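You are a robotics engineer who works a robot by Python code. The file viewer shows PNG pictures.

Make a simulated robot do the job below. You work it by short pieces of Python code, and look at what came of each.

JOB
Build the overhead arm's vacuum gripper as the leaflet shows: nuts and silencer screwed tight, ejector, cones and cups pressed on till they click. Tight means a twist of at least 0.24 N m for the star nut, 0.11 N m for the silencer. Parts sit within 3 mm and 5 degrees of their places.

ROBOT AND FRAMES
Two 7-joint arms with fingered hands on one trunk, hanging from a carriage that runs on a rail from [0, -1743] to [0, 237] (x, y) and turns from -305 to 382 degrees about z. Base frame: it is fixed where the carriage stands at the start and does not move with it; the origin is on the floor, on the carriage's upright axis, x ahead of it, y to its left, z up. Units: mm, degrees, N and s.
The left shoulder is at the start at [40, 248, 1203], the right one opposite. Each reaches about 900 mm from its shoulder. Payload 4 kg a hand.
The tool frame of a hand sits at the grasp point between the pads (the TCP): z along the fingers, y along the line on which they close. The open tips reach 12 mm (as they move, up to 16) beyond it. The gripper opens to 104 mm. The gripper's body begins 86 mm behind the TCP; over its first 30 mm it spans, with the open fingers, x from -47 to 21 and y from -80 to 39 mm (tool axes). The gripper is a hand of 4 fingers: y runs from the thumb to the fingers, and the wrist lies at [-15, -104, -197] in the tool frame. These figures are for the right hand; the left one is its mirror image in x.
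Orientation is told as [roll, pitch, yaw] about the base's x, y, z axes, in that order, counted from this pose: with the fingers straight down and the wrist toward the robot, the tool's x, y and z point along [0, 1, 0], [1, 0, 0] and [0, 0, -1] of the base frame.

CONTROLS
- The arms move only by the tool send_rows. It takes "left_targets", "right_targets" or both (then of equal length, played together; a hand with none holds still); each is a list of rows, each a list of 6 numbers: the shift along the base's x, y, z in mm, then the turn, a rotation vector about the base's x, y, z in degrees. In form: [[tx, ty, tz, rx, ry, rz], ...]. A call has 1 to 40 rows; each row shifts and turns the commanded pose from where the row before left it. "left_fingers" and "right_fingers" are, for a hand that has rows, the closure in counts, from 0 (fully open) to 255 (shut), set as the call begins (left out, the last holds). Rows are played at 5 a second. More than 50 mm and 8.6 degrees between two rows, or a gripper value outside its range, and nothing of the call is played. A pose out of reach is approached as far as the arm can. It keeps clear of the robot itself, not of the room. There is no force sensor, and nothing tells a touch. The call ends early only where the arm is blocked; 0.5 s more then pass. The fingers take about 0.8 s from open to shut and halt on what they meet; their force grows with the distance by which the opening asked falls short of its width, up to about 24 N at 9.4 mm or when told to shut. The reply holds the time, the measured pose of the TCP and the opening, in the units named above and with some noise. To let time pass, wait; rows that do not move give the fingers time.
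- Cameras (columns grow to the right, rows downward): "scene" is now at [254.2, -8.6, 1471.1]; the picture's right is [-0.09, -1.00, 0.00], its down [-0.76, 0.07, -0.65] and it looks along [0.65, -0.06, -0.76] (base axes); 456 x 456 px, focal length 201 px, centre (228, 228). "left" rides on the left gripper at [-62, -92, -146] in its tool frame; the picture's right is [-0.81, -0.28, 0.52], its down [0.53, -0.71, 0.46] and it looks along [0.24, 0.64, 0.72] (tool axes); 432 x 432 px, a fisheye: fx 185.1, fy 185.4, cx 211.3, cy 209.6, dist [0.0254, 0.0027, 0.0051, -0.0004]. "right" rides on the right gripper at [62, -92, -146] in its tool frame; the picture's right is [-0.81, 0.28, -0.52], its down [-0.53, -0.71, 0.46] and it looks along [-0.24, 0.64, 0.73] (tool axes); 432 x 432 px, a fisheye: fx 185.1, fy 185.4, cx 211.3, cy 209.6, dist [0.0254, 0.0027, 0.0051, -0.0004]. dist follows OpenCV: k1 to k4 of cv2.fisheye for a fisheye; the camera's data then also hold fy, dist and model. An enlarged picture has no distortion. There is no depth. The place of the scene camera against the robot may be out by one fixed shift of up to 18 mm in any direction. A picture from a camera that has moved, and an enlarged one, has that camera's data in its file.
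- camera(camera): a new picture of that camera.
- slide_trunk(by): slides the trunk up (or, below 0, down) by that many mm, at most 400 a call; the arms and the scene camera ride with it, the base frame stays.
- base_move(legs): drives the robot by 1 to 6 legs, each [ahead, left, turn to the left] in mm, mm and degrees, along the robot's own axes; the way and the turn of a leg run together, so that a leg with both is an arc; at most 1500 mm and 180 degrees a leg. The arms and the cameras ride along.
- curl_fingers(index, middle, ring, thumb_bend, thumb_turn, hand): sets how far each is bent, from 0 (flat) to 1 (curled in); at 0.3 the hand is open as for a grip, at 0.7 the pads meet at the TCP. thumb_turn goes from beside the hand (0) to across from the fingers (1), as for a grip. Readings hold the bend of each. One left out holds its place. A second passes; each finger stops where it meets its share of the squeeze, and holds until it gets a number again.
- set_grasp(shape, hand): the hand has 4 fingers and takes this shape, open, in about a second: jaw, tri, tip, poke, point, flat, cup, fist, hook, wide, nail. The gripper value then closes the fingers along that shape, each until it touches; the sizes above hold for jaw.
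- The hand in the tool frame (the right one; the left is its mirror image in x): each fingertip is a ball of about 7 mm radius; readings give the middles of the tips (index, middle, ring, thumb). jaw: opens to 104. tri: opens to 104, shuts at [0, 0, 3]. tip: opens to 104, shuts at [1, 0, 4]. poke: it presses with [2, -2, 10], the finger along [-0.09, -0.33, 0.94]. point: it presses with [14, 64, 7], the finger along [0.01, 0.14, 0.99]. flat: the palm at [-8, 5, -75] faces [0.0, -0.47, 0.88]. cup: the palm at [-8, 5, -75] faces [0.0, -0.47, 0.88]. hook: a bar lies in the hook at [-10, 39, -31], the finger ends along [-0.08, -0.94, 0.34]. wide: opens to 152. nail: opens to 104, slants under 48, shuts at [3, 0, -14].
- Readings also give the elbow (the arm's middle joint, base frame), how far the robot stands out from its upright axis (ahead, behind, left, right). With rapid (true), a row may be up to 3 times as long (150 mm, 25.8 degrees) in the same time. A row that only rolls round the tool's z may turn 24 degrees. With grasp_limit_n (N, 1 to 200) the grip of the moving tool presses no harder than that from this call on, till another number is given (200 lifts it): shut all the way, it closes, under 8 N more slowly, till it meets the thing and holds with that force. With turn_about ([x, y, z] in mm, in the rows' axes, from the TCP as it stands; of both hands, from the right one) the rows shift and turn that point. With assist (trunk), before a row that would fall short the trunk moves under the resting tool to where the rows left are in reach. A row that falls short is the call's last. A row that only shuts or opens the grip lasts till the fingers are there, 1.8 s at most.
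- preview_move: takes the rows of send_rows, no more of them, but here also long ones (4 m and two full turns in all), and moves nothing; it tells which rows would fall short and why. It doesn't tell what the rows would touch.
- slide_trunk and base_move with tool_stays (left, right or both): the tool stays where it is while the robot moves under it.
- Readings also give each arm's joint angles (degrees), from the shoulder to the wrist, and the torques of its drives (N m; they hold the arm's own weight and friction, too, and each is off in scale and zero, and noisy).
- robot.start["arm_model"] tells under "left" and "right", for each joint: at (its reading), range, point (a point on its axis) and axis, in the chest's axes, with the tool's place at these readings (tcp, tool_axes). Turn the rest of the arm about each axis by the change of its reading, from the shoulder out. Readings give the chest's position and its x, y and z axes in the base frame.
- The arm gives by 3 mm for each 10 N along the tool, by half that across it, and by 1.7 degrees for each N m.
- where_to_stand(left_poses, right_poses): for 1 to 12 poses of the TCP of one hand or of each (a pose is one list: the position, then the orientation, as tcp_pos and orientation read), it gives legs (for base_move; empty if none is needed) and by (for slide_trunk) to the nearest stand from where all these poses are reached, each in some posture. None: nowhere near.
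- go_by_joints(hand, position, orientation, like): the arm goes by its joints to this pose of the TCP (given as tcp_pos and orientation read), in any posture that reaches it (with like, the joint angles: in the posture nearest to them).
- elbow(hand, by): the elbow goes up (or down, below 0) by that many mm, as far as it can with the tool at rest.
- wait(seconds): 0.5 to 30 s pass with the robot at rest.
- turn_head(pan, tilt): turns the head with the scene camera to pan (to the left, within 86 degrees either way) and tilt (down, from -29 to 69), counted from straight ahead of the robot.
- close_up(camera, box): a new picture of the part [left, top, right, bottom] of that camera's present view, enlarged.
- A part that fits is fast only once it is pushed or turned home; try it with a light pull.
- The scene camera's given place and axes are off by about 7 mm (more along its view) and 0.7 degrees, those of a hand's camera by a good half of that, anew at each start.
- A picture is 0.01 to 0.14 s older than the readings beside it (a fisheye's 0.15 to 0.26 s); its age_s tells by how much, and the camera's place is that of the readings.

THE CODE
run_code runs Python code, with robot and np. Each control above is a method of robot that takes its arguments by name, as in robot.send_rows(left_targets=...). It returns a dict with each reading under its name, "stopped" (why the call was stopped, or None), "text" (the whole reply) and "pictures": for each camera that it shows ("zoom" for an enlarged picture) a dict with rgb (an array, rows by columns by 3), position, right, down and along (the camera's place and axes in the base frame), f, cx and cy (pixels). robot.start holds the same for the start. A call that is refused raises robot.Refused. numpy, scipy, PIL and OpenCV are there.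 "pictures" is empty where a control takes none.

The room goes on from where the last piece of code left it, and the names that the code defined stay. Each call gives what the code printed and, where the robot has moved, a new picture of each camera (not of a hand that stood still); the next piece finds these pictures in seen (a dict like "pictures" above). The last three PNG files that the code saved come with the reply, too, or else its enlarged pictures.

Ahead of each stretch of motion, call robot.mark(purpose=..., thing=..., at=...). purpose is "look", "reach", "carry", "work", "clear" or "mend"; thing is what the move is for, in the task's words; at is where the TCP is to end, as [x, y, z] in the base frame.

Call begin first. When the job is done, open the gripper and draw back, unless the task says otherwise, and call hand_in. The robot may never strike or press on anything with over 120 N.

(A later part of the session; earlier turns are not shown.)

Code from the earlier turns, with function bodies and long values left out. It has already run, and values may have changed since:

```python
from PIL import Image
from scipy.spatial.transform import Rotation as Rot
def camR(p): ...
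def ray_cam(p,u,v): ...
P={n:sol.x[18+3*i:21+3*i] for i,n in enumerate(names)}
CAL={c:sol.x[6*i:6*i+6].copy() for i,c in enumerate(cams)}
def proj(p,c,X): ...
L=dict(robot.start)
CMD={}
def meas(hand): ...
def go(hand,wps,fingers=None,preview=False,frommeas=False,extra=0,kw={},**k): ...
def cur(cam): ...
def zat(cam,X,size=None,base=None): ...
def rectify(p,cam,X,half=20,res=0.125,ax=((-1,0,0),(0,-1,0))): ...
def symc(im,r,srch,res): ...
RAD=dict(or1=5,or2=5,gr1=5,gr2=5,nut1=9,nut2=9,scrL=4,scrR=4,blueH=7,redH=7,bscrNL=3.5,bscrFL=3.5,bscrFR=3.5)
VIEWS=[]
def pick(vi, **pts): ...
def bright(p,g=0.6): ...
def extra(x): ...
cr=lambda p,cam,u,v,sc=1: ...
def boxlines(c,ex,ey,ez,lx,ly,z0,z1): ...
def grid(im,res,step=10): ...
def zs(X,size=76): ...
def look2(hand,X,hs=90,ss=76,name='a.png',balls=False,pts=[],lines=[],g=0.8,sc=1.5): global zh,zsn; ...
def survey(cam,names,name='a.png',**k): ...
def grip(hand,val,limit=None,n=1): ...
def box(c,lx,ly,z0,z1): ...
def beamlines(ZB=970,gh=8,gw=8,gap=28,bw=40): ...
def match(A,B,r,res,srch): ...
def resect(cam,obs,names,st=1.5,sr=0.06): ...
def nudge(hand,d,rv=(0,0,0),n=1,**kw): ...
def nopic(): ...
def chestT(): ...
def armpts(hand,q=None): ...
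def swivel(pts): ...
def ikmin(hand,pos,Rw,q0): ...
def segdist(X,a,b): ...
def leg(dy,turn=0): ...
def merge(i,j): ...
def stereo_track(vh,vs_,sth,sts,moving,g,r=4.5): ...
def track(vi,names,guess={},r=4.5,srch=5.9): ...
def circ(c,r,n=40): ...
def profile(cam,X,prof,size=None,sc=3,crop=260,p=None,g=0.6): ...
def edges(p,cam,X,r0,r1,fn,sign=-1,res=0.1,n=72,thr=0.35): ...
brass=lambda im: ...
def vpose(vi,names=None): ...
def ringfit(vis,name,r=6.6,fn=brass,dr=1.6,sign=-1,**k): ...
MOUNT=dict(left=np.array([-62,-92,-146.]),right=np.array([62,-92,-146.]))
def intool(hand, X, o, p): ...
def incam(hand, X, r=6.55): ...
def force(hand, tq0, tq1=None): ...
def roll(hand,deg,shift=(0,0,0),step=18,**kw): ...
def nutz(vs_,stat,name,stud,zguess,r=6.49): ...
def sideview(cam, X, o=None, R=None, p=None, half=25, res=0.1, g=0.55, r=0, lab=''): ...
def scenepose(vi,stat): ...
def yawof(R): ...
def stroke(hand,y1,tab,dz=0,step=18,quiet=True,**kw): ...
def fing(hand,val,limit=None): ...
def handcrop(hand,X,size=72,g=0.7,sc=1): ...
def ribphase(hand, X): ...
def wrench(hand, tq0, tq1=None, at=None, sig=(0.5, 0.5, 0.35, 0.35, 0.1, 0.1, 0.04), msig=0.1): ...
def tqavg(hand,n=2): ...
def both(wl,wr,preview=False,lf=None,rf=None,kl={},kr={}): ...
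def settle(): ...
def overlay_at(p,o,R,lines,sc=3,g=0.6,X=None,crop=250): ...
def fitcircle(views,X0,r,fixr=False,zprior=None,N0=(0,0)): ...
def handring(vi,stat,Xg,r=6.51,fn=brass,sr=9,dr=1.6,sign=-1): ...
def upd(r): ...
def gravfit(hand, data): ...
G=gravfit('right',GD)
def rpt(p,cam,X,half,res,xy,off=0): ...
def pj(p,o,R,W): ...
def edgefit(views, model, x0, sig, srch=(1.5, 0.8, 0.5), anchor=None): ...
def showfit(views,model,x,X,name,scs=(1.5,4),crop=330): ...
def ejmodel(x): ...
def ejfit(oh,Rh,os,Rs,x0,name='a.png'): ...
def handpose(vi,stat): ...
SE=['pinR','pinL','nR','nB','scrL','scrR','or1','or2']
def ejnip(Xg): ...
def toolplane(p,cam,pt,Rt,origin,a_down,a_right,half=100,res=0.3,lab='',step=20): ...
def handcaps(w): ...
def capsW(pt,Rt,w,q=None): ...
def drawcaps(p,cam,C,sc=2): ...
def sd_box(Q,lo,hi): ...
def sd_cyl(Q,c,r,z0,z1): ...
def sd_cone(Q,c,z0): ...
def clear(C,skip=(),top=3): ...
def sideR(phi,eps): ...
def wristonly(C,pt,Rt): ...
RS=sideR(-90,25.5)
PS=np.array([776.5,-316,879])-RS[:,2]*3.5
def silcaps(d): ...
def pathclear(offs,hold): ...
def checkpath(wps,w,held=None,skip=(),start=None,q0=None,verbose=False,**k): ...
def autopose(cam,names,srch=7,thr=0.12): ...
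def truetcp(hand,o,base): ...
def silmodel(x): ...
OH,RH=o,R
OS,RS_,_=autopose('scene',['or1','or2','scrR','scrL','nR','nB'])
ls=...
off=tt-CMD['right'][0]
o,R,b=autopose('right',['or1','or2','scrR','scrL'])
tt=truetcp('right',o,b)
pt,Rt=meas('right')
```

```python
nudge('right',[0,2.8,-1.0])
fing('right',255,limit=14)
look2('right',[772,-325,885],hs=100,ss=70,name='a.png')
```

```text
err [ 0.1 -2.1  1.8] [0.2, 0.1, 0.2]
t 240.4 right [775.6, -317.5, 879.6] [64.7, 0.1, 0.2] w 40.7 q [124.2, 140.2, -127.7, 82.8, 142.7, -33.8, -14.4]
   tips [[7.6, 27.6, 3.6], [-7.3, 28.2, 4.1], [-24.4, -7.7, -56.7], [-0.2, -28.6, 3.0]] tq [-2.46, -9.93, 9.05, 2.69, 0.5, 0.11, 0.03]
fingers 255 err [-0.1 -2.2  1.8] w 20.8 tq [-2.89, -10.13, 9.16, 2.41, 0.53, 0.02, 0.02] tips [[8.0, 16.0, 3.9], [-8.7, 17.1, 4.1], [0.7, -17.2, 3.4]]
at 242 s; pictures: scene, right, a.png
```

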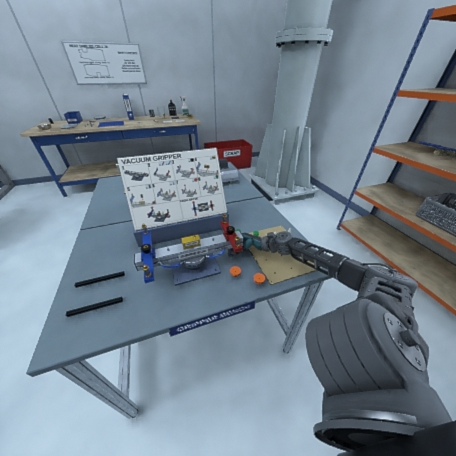

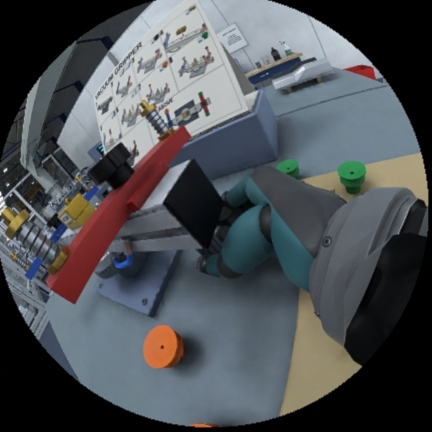

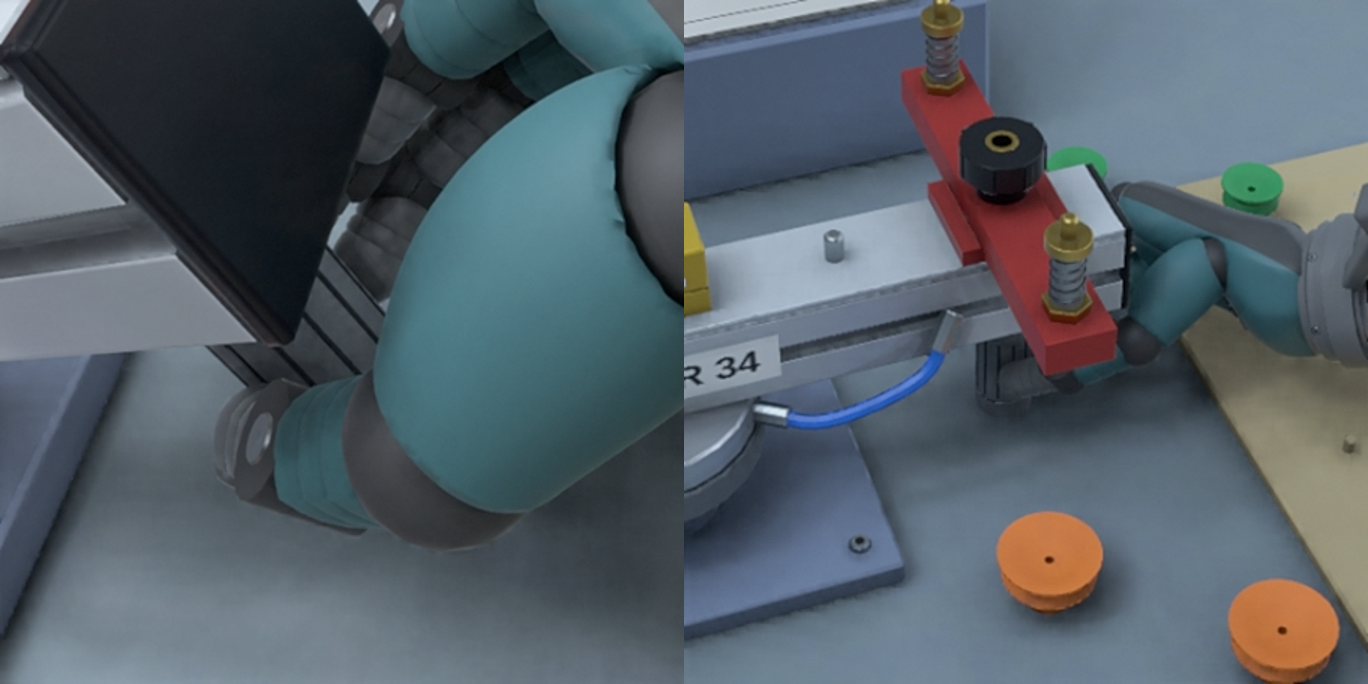

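```python
NIP=np.array([760.1,-168.9,1009.8])
for phi in (-80,-90,-105,-120,-140,-160):
    R_=sideR(phi,25.5);p_=NIP+[0,0,-5+29.6]-R_[:,2]*3
    print(phi,clear(wristonly(capsW(p_,R_,17),p_,R_),top=3))
robot.mark(purpose='carry',thing='silencer',at=[760,-172,1040])
p0=CMD['right'][0]
wps=[(p0+d,RS) for d in np.array([(0,-4,7),(-6,-30,15),(-16,-58,21),(-21,-64,48),(-24,-68,110)])]
go('right',wps,v=14,blend=[4,10,10,15])
look2('right',meas('right')[0],hs=110,ss=70,name='a.png')
```

```text
-80 [(17.7, 'ej', 'middletip'), (24.2, 'rN', 'flange'), (30.0, 'nutR', 'palm')]
-90 [(15.3, 'rN', 'flange'), (17.6, 'ej', 'middletip'), (27.9, 'nutR', 'palm')]
-105 [(17.6, 'ej', 'middletip'), (21.5, 'rN', 'flange'), (26.9, 'nutR', 'palm')]
-120 [(17.6, 'ej', 'middletip'), (32.6, 'rN', 'palm'), (34.5, 'nutR', 'palm')]
-140 [(17.6, 'ej', 'middletip'), (43.0, 'beam', 'ring'), (44.4, 'rN', 'palm')]
-160 [(17.6, 'ej', 'middletip'), (45.2, 'beam', 'ring'), (62.4, 'hose', 'ring')]
rows 14 err [ 2.  -1.   2.3] [0.2, 0.2, 0.2]
["right joints allow a turn about the tool's z of: [150.0, -100.0]"]
t 245.1 right [753.5, -384.4, 990.1] [64.7, 0.2, 0.2] w 19.7 q [107.1, 144.8, -109.3, 90.9, 144.9, -40.8, -5.6]
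   tips [[8.0, 16.0, 3.9], [-8.8, 15.9, 3.9], [-24.4, -5.3, -64.8], [0.7, -17.2, 3.4]] tq [-6.2, -4.84, 10.67, 0.68, 0.7, 0.05, 0.07]
at 245 s; pictures: scene, right, a.png
```

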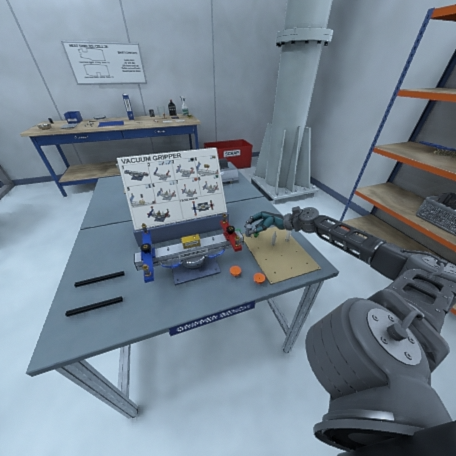

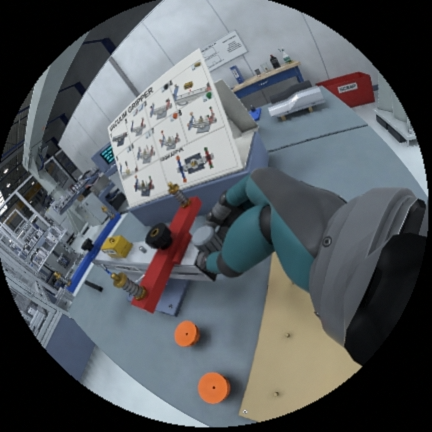

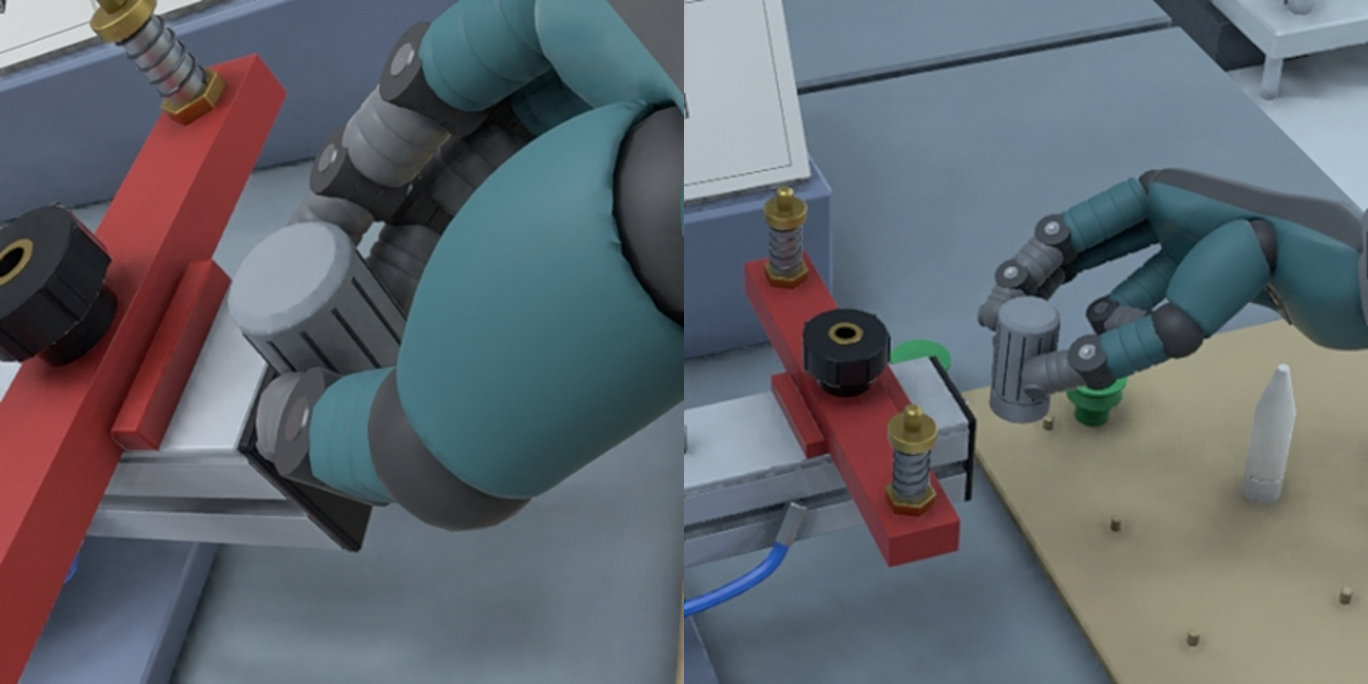

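```python
RS2=sideR(-100,25.5);p_=NIP+[0,0,9+30.5]-RS2[:,2]*2.7
p0=CMD['right'][0]
wps=[(p0+[0,5,85],RS),([758,-200,1080],RS2),(p_,RS2)]
checkpath(wps,17,blend=[35,30],held=[((-20,0,12),(5,0,0),13)])
r=go('right',wps,preview=True,blend=[35,30])
if 'every row' in r['text']:
    go('right',wps,blend=[35,30]);settle()
    OH,RH,b=autopose('right',['or1','or2','nR','nB','scrR','scrL']);OS,RS_,_=autopose('scene',['or1','or2','scrR','scrL','nR','nB'])
    look2('right',NIP+[0,0,25],hs=100,ss=50,name='a.png')
```

```text
10 rows; least clearances [(12.4, 0, 'beam', 'held'), (13.2, 9, 'ej', 'held'), (21.7, 8, 'ej', 'held'), (26.9, 1, 'beam', 'held')] q end [ 61. 126. -90. 118. 147.  13.  26.] margin 17 elbow [ 406.5 -557.1 1287.6]
10 rows: every row is in reach
right fingertips at the last pose, as now bent (base frame): [[777.0, -168.0, 1059.0], [776.0, -176.0, 1042.0], [743.0, -240.0, 1057.0], [743.0, -166.0, 1052.0]]
rows 10 err [ 2.5 -0.1  3.5] [0.02, 0.1, 0.1]
["right joints allow a turn about the tool's z of: [160.0, -10.0]"]
t 247.4 right [762.2, -171.4, 1054.0] [64.5, 0.1, -9.9] w 19.3 q [57.1, 126.5, -87.4, 117.7, 140.5, 13.6, 34.5]
   tips [[8.0, 16.0, 3.9], [-8.8, 15.9, 3.9], [-24.4, -5.3, -64.8], [0.7, -17.2, 3.4]] tq [1.25, 8.72, 8.79, -2.2, -0.07, 0.71, 0.02]
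auto right [0.23, 1.82, 0.72, -0.25, 0.21, 0.0] {'nR': 2.9, 'nB': 0.4, 'scrR': 0.8, 'scrL': 0.2}
auto scene [-0.04, -0.01, -0.05, -0.0, 0.01, -0.01] {'or1': 0.0, 'or2': 0.1, 'scrR': 0.0, 'scrL': 0.1, 'nB': 0.0}
at 248 s; pictures: scene, right, a.png
```

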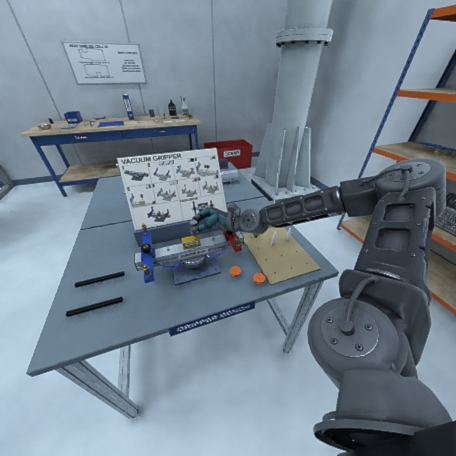

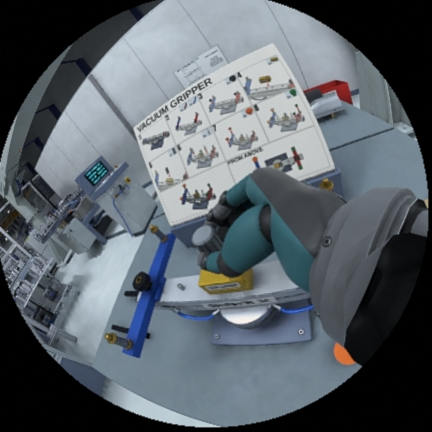

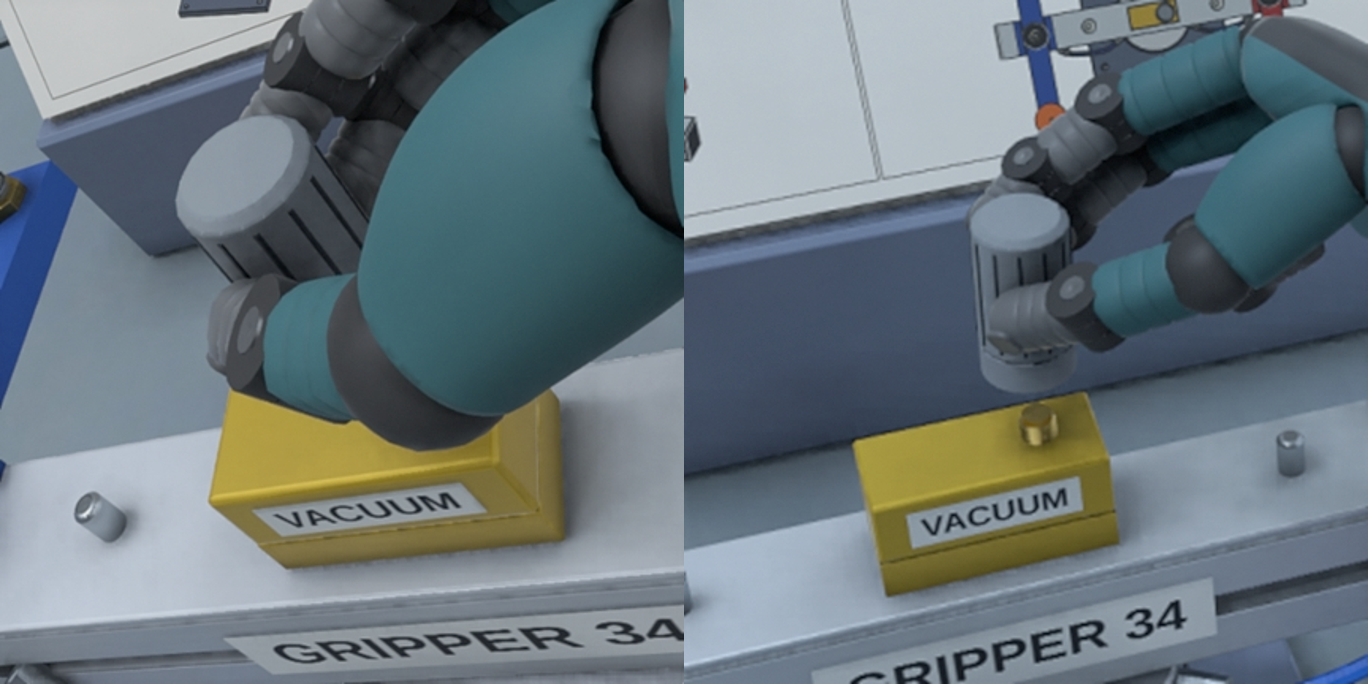

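```python
import inspect
X=np.array([760,-169,1040.])
look2('right',X,hs=130,ss=76,name='a.png')
b=cur('right');Image.fromarray(b['rgb']).resize((864,864),Image.BICUBIC).save('b.png')
```

```text
at 248 s; pictures: a.png, b.png
```

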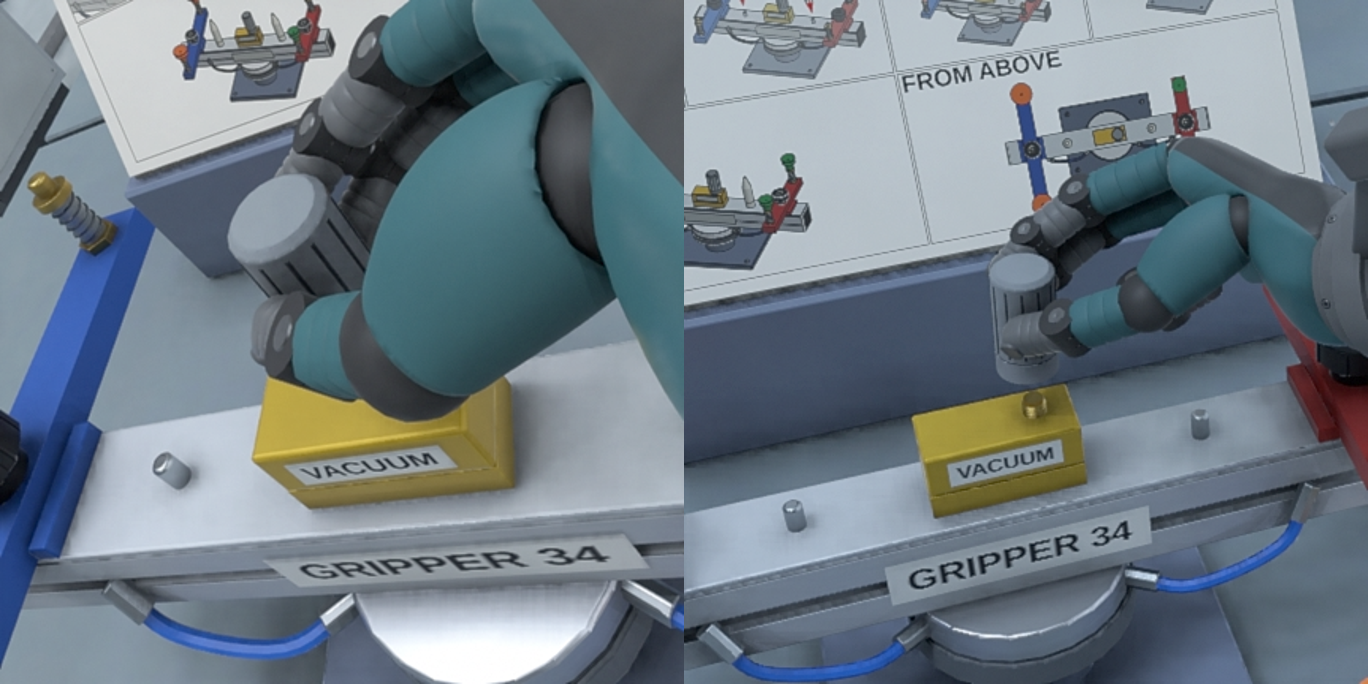

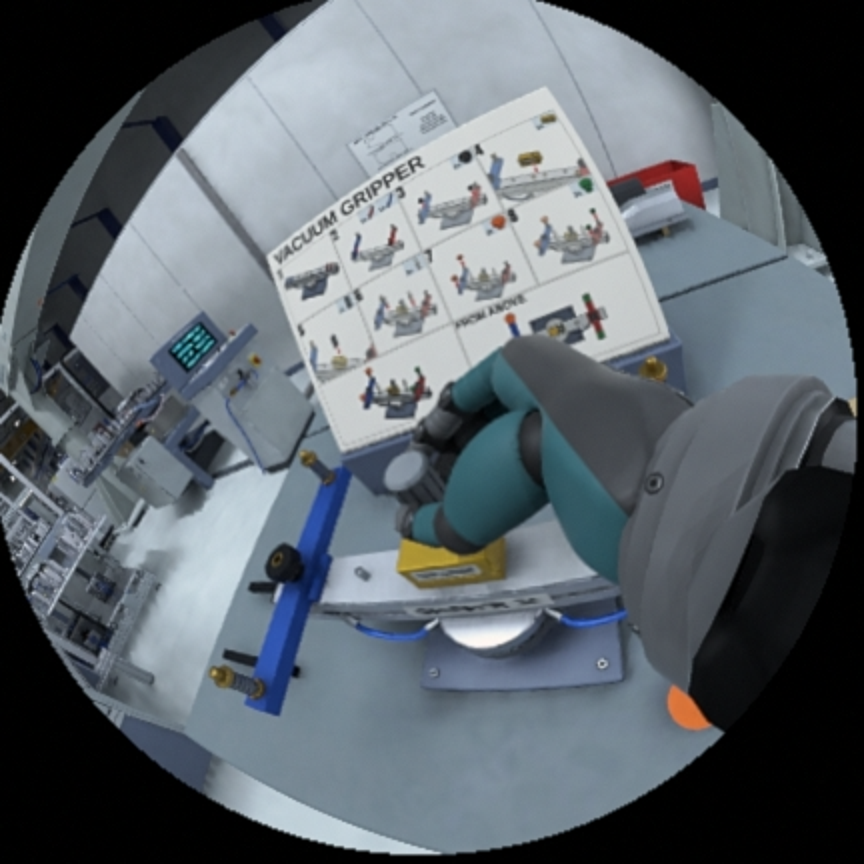

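```python
v=survey('right',['pinL','bN2','bF2','rF','nB','scrL','scrR'],'a.png',srch=0.1,cols=4,half=20)
print(len(VIEWS)-1)
```

```text
view 31 right ['pinL', 'bN2', 'bF2', 'rF', 'nB', 'scrL', 'scrR']
31
at 248 s; pictures: a.png
```

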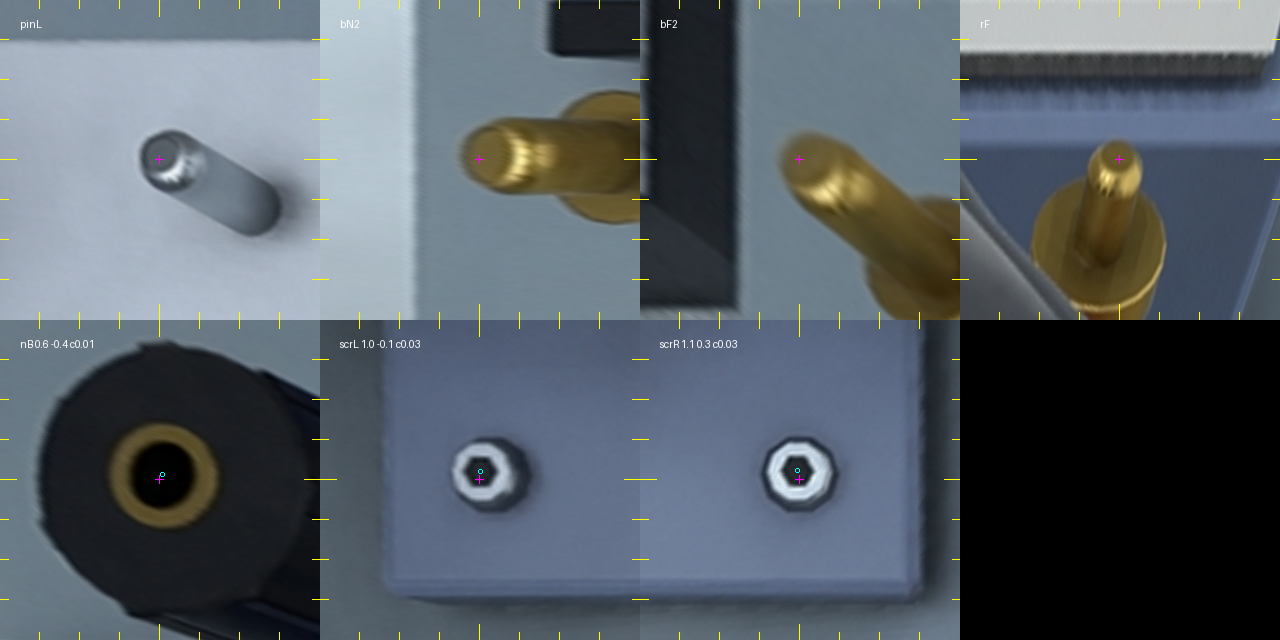

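```python
pick(31,pinL=(161,154),bN2=(487,156),bF2=(803,154),rF=(1117,156))
ob=VIEWS[31]['obs']
OH,RH,e=resect('right',ob,list(ob),1.5,0.12);print(np.round(e,2),{n:round(float(np.linalg.norm(np.cross(P[n]-OH,RH@ray_cam(*ob[n][:3])))),1) for n in ob})
baseH=VIEWS[31]['base']
print('true tcp',truetcp('right',OH,baseH), CMD['right'][0])
X=np.array([760,-169,1050.])
ph=zat('right',np.array([760,-169,1062.]),72);ps=zs(np.array([760,-169,1040.]),40)
print(ph['f'],ps['f'])
x0=np.r_[760.5,-169,1022,0,0,12.5,12.5,12.5,47]
views=[(ph,OH,RH,['hL','hR','hT'],1),(ps,OS,RS_,['sL','sR','sB','sT'],1)]
showfit(views,silmodel,x0,np.array([760,-169,1050.]),'a.png',scs=(1.5,1.5))
```

```text
[-0.6 -0.   0.7 -0.   0.1 -0. ] {'nB': 0.0, 'scrL': 0.0, 'scrR': 0.1, 'pinL': 0.0, 'bN2': 0.3, 'bF2': 0.4, 'rF': 0.1}
true tcp [ 762.5 -172.8 1054.3] [ 759.7 -171.3 1050.5]
1048.1 2290.2
at 248 s; pictures: a.png
```

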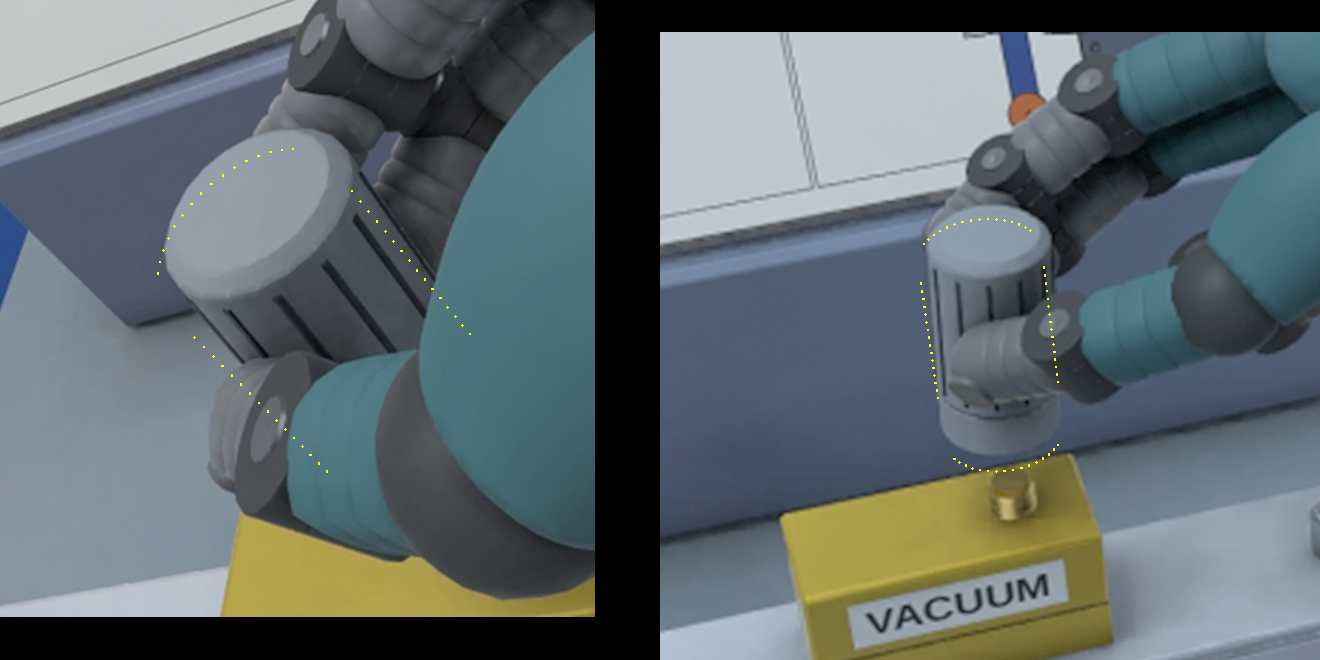

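```python
def sil2(x):
    c=x[:3];Rm=Rot.from_rotvec(np.radians(np.r_[x[3:5],0])).as_matrix();out={}
    for key,o_,tl,tr in(('h',OH,(35,43),(30,43)),('s',OS,(2,40),(1,8))):
        ax=Rm[:,2];d=o_-c;d=d-ax*(d@ax);D=np.linalg.norm(d);d/=D;s=np.cross(ax,d);r=x[5];ca=r/D;sa=np.sqrt(1-ca*ca)
        out[key+'R']=c+r*(ca*d+sa*s)+np.linspace(*tr,12)[:,None]*ax;out[key+'L']=c+r*(ca*d-sa*s)+np.linspace(*tl,20 if key=='s' else 10)[:,None]*ax
        th=np.radians(np.linspace(-70,70,20))[:,None];out[key+'B']=c+r*(np.cos(th)*d+np.sin(th)*s)
        out[key+'N']=c+r*(np.cos(th)*d+np.sin(th)*s)+ax*x[6]
        th=np.radians(np.linspace(125,235,16))[:,None];out[key+'T']=c+x[7]*(np.cos(th)*d+np.sin(th)*s)+ax*x[8]
    return out
ph=zat('right',np.array([762,-170,1066.]),60);ps=zs(np.array([761,-170,1040.]),36)
views=[(ph,OH,RH,['hL','hR','hT','hN'],1),(ps,OS,RS_,['sL','sR','sB','sT','sN'],1)]
x0=np.r_[763,-170.5,1025,0,0,12.3,44.5,11.5,46]
x,D=edgefit(views,sil2,x0,np.r_[5,5,5,5,5,.5,2,1,2],srch=(2,1.2,.8,.5));print(np.round(x,2))
showfit(views,sil2,x,np.array([762,-170,1050.]),'a.png',scs=(1.6,2.0),crop=400)
```

```text
[ 760.2 -169.4 1025.6    2.4    2.    12.1   44.8   11.4   46.7]
at 248 s; pictures: a.png
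```

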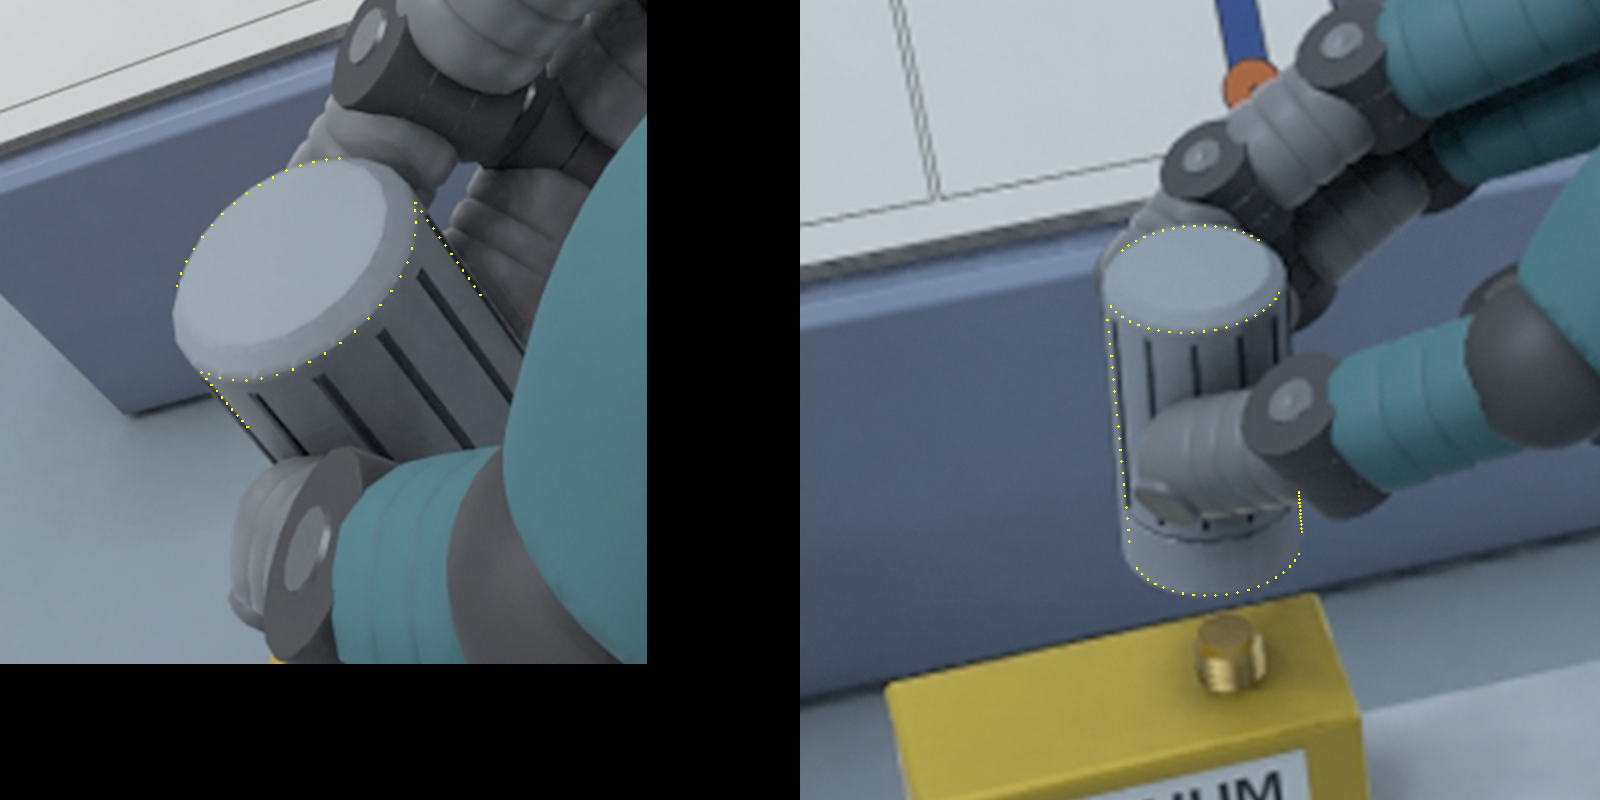

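```python
def sil2(x):
    c=x[:3];Rm=Rot.from_rotvec(np.radians(np.r_[x[3:5],0])).as_matrix();out={}
    for key,o_,tl,tr in(('h',OH,np.linspace(38,44,8),np.linspace(30,44,10)),('s',OS,np.r_[np.linspace(1,7,8),np.linspace(41.5,44,4)],np.linspace(1,7,8))):
        ax=Rm[:,2];d=o_-c;d=d-ax*(d@ax);D=np.linalg.norm(d);d/=D;s=np.cross(ax,d);r=x[5];ca=r/D;sa=np.sqrt(1-ca*ca)
        out[key+'R']=c+r*(ca*d+sa*s)+tr[:,None]*ax;out[key+'L']=c+r*(ca*d-sa*s)+tl[:,None]*ax
        th=np.radians(np.linspace(-80,80,24))[:,None];out[key+'B']=c+r*(np.cos(th)*d+np.sin(th)*s)
        out[key+'N']=c+r*(np.cos(th)*d+np.sin(th)*s)+ax*x[6]
        th=np.radians(np.r_[np.linspace(90,125,8),np.linspace(235,270,8)])[:,None];out[key+'U']=c+r*(np.cos(th)*d+np.sin(th)*s)+ax*x[6]
        th=np.radians(np.linspace(145,215,10))[:,None];out[key+'T']=c+x[7]*(np.cos(th)*d+np.sin(th)*s)+ax*x[8]
        th=np.radians(np.linspace(-100,100,24))[:,None];out[key+'F']=c+x[7]*(np.cos(th)*d+np.sin(th)*s)+ax*x[8]
    return out
views=[(ph,OH,RH,['hL','hR','hT','hN','hU','hF'],1),(ps,OS,RS_,['sL','sR','sB','sT','sN','sU'],1)]
x0=np.r_[760.4,-169.0,1025.6,2,2,12.5,44.8,10.8,47]
x,D=edgefit(views,sil2,x0,np.r_[5,5,5,5,5,.5,2,1,2],srch=(.7,.5,.4));print(np.round(x,2).tolist())
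showfit(views,sil2,x,np.array([762,-170,1050.]),'a.png',scs=(1.6,2.2),crop=400)
XS=x.copy()
```

```text
[760.83, -168.88, 1025.65, 2.99, 1.38, 12.44, 45.13, 10.49, 47.27]
at 248 s; pictures: a.png
```

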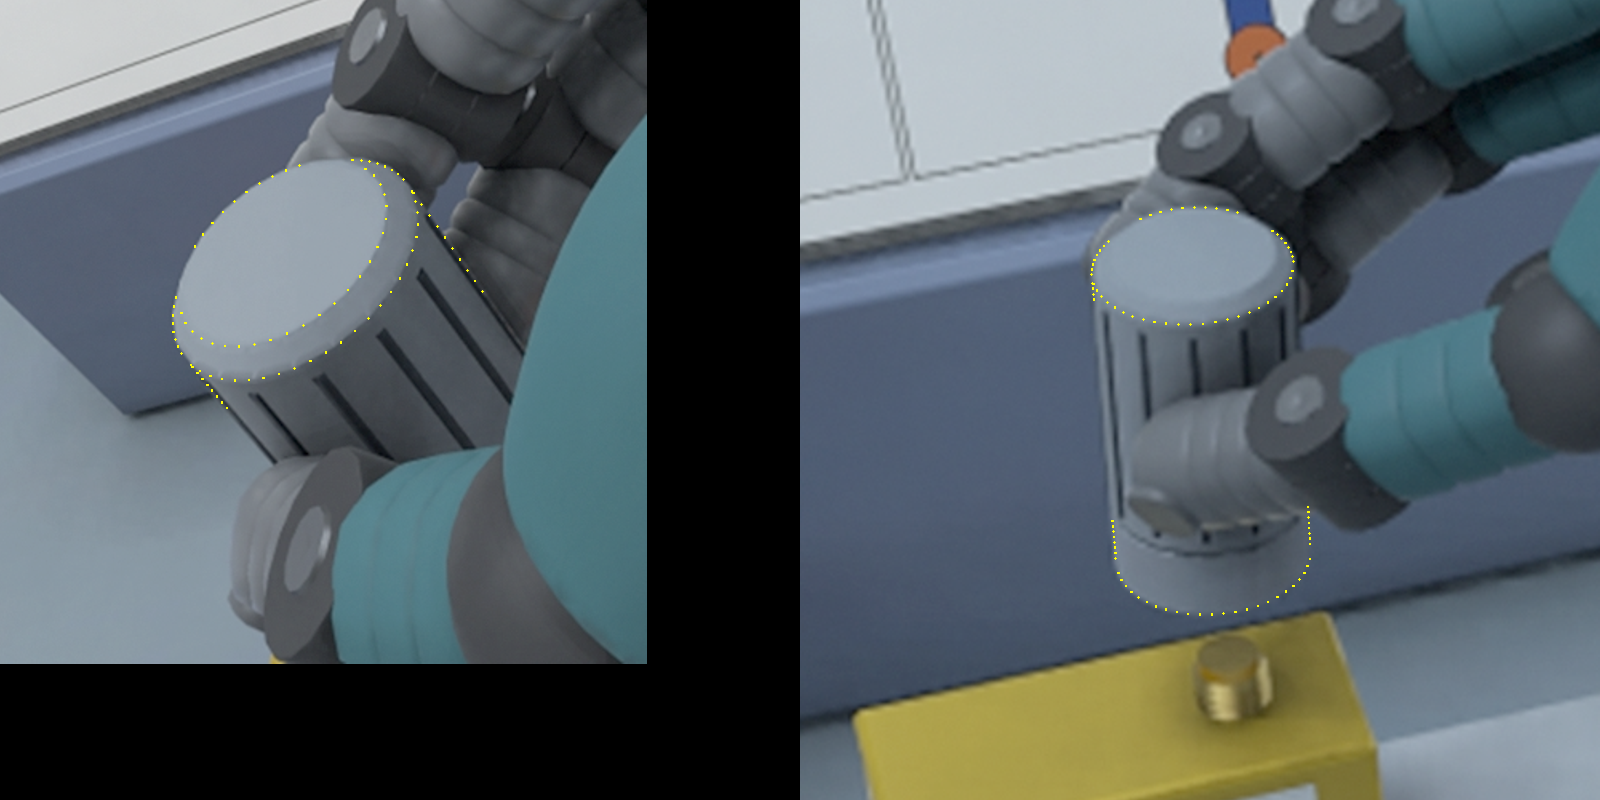

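```python
def corr(hand,piv,ttcp,rv,d):
    Rm=Rot.from_rotvec(np.radians(rv)).as_matrix();return Rm@(ttcp-piv)-(ttcp-piv)+np.array(d,float)
tt=truetcp('right',OH,baseH);rv=np.array([-3.0,-1.4,0])
d=corr('right',XS[:3],tt,rv,np.r_[NIP[:2]-XS[:2],-12.0]);print(d)
robot.mark(purpose='carry',thing='silencer',at=(CMD['right'][0]+d+[0,0,-8]).tolist())
nudge('right',d,rv,n=3);settle()
def handfix(names_auto,manual=None):
    return autopose('right',names_auto)
OH,RH,baseH=autopose('right',['nB','scrL','scrR'])
print('true tcp',truetcp('right',OH,baseH))
ph=zat('right',np.array([760,-169,1054.]),60);ps=zs(np.array([760,-169,1030.]),36)
views=[(ph,OH,RH,['hL','hR','hT','hN','hU','hF'],1),(ps,OS,RS_,['sL','sR','sB','sT','sN','sU'],1)]
x0=np.r_[760.1,-168.9,1013.6,0,0,XS[5:]]
x,D=edgefit(views,sil2,x0,np.r_[5,5,5,5,5,.02,.05,.02,.05],srch=(1.5,1,.6,.4));print(np.round(x,2).tolist())
showfit(views,sil2,x,np.array([760,-169,1040.]),'a.png',scs=(1.6,2.2),crop=400)
```

```text
[ -1.4   1.5 -11.8]
err [-0.3 -1.4  2.2] [0.01, -0.0, 0.06]
t 248.9 right [757.9, -171.2, 1040.9] [61.8, -1.9, -9.9] w 19.2 q [52.5, 126.0, -85.8, 118.6, 141.9, 16.7, 31.8]
   tips [[7.8, 15.6, 4.1], [-8.8, 15.9, 3.9], [-25.0, -4.8, -66.7], [0.7, -17.2, 3.4]] tq [1.21, 9.82, 9.1, -2.59, -0.05, 0.88, 0.03]
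auto right [-0.29, -1.31, 0.14, -0.01, 0.08, -0.01] {'nB': 0.0, 'scrL': 0.1, 'scrR': 0.0}
true tcp [ 759.1 -171.7 1042.5]
[757.17, -169.73, 1012.95, -0.04, 0.73, 12.44, 45.13, 10.49, 47.27]
at 249 s; pictures: scene, right, a.png
```

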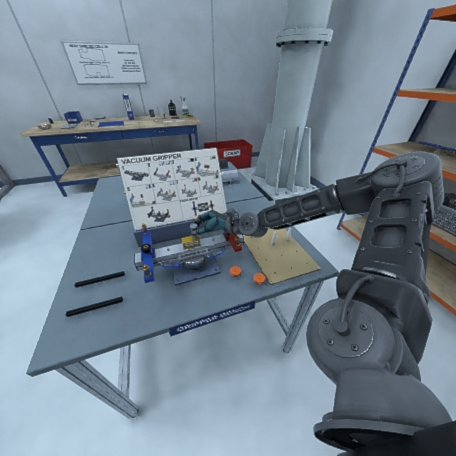

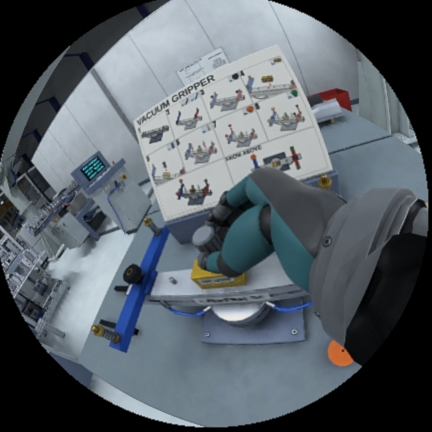

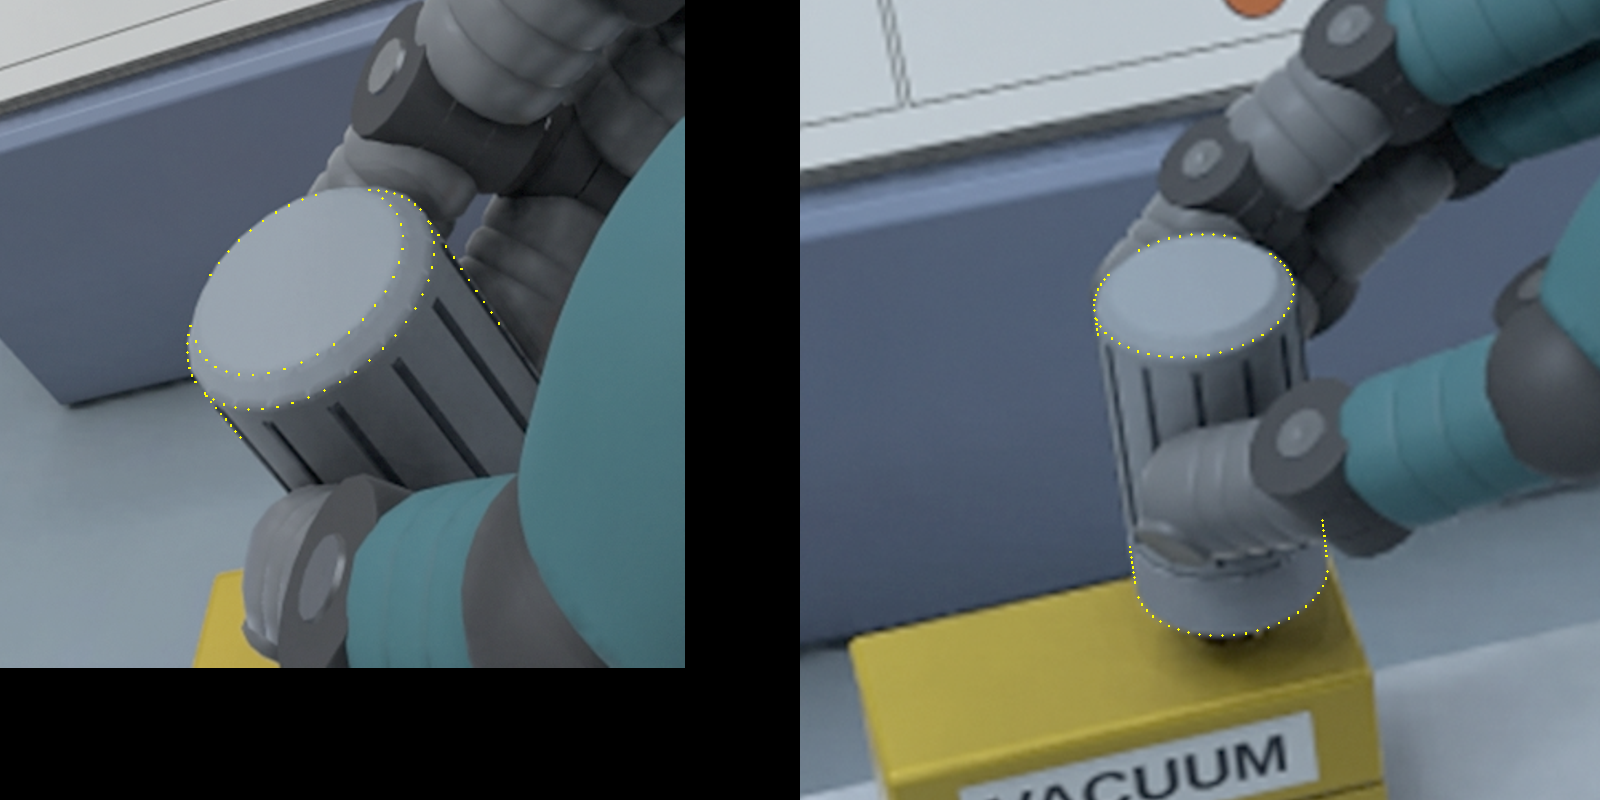

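```python
print(SE)
OS2,RS2_=scenepose(30,SE);print(OS2-OS,np.round(Rot.from_matrix(RS2_@RS_.T).as_rotvec(degrees=True),3))
OS,RS_=OS2,RS2_
OH,RH=handpose(31,['pinL','bN2','bF2','rF','nB','scrL','scrR'])
print('true tcp',truetcp('right',OH,baseH))
views=[(ph,OH,RH,['hL','hR','hT','hN','hU','hF'],1),(ps,OS,RS_,['sL','sR','sB','sT','sN','sU'],1)]
x,D=edgefit(views,sil2,x,np.r_[5,5,5,5,5,.02,.05,.02,.05],srch=(1,.6,.4));print(np.round(x,2).tolist())
nopic()
```

```text
['pinR', 'pinL', 'nR', 'nB', 'scrL', 'scrR', 'or1', 'or2']
[-0.  0.  0.] [-0.  0.  0.]
resect [-0.37, -1.73, -0.28, 0.07, 0.05, 0.0] ['pinL', 'nB', 'scrL', 'scrR']
true tcp [ 759.  -172.1 1042. ]
[757.51, -169.77, 1012.58, -0.01, 0.53, 12.44, 45.13, 10.49, 47.27]
at 249 s; pictures: z.png
```

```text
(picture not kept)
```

```python
nudge('right',[2.4,0.8,-1.0],[0,-0.5,0],n=2);settle()
def silmeas(xg,name='a.png'):
    global OH,RH,baseH,ph,ps,views,OS,RS_
    OH,RH,baseH=autopose('right',['nB','scrL','scrR'])
    print('true tcp',truetcp('right',OH,baseH))
    ph=zat('right',xg[:3]+[0,0,40],60);ps=zs(xg[:3]+[0,0,16],36)
    views=[(ph,OH,RH,['hL','hR','hT','hN','hU','hF'],1),(ps,OS,RS_,['sL','sR','sB','sT','sN','sU'],1)]
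    x,D=edgefit(views,sil2,np.r_[xg[:3],0,0,XS[5:]],np.r_[5,5,5,5,5,.02,.05,.02,.05],srch=(1.5,1,.6,.4));print('sil',np.round(x[:5],2).tolist(),'off',x[:3]-NIP)
    showfit(views,sil2,x,xg[:3]+[0,0,26],name,scs=(1.3,1.8),crop=320);return x
x=silmeas(np.array([759.7,-169,1012.]))
```

```text
err [ 1.3 -1.1  3.8] [-0.16, 0.12, 0.25]
t 250.3 right [761.9, -170.1, 1041.5] [61.7, -2.3, -9.7] w 19.2 q [52.3, 125.5, -85.8, 118.1, 141.7, 17.1, 31.7]
   tips [[7.8, 15.6, 4.1], [-8.8, 15.9, 3.9], [-25.0, -4.8, -66.7], [0.7, -17.2, 3.4]] tq [1.08, 9.34, 9.09, -2.6, -0.22, 0.88, 0.03]
auto right [-0.87, -0.42, -0.41, -0.0, 0.08, -0.01] {'nB': 0.0, 'scrL': 0.0, 'scrR': 0.0}
true tcp [ 761.8 -170.7 1041.1]
sil [760.83, -168.8, 1011.43, -0.47, -1.13] off [0.7 0.1 1.6]
at 251 s; pictures: scene, a.png
```

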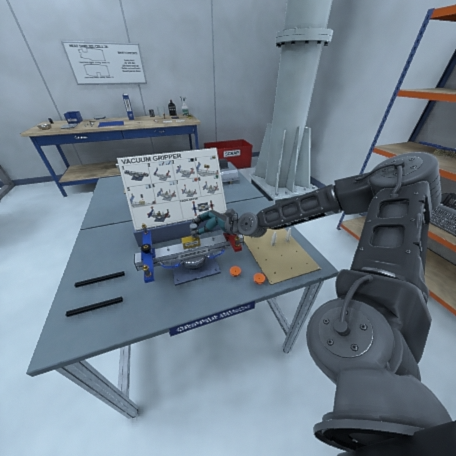

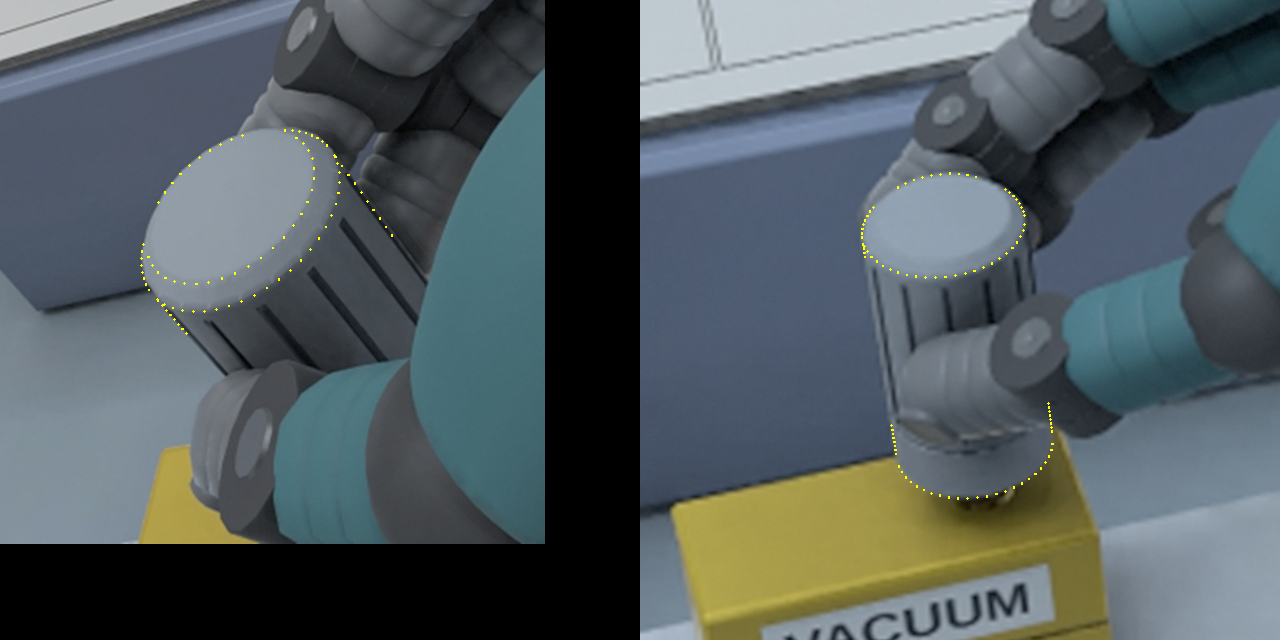

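```python
tq_free=tqavg('right',1)
nudge('right',[0,0,-7.0],[0,0.3,0],n=3);settle()
wrench('right',tq_free)
x=silmeas(np.array([760.1,-169,1005.]))
```

```text
err [ 0.9 -1.3  4.8] [-0.07, -0.3, 0.16]
t 252.1 right [761.5, -170.3, 1035.5] [61.8, -2.4, -9.8] w 19.0 q [53.1, 125.0, -87.0, 117.9, 140.6, 17.6, 32.1]
   tips [[7.8, 15.6, 4.1], [-7.0, 15.0, 3.0], [-25.0, -4.8, -66.7], [0.8, -18.1, 3.0]] tq [0.23, 8.49, 6.21, -2.27, -0.1, 0.32, -0.1]
F [ 1.   0.7 -5.6] M [-0.03, -0.06, -0.09] sd Fz 0.9 Mz 0.23
auto right [-1.71, -1.37, 0.84, -0.01, 0.05, 0.01] {'nB': 0.0, 'scrL': 0.1, 'scrR': 0.0}
true tcp [ 761.6 -171.2 1036.1]
sil [758.94, -168.63, 1007.08, 0.06, 1.23] off [-1.2  0.3 -2.7]
at 253 s; pictures: scene, right, a.png
```

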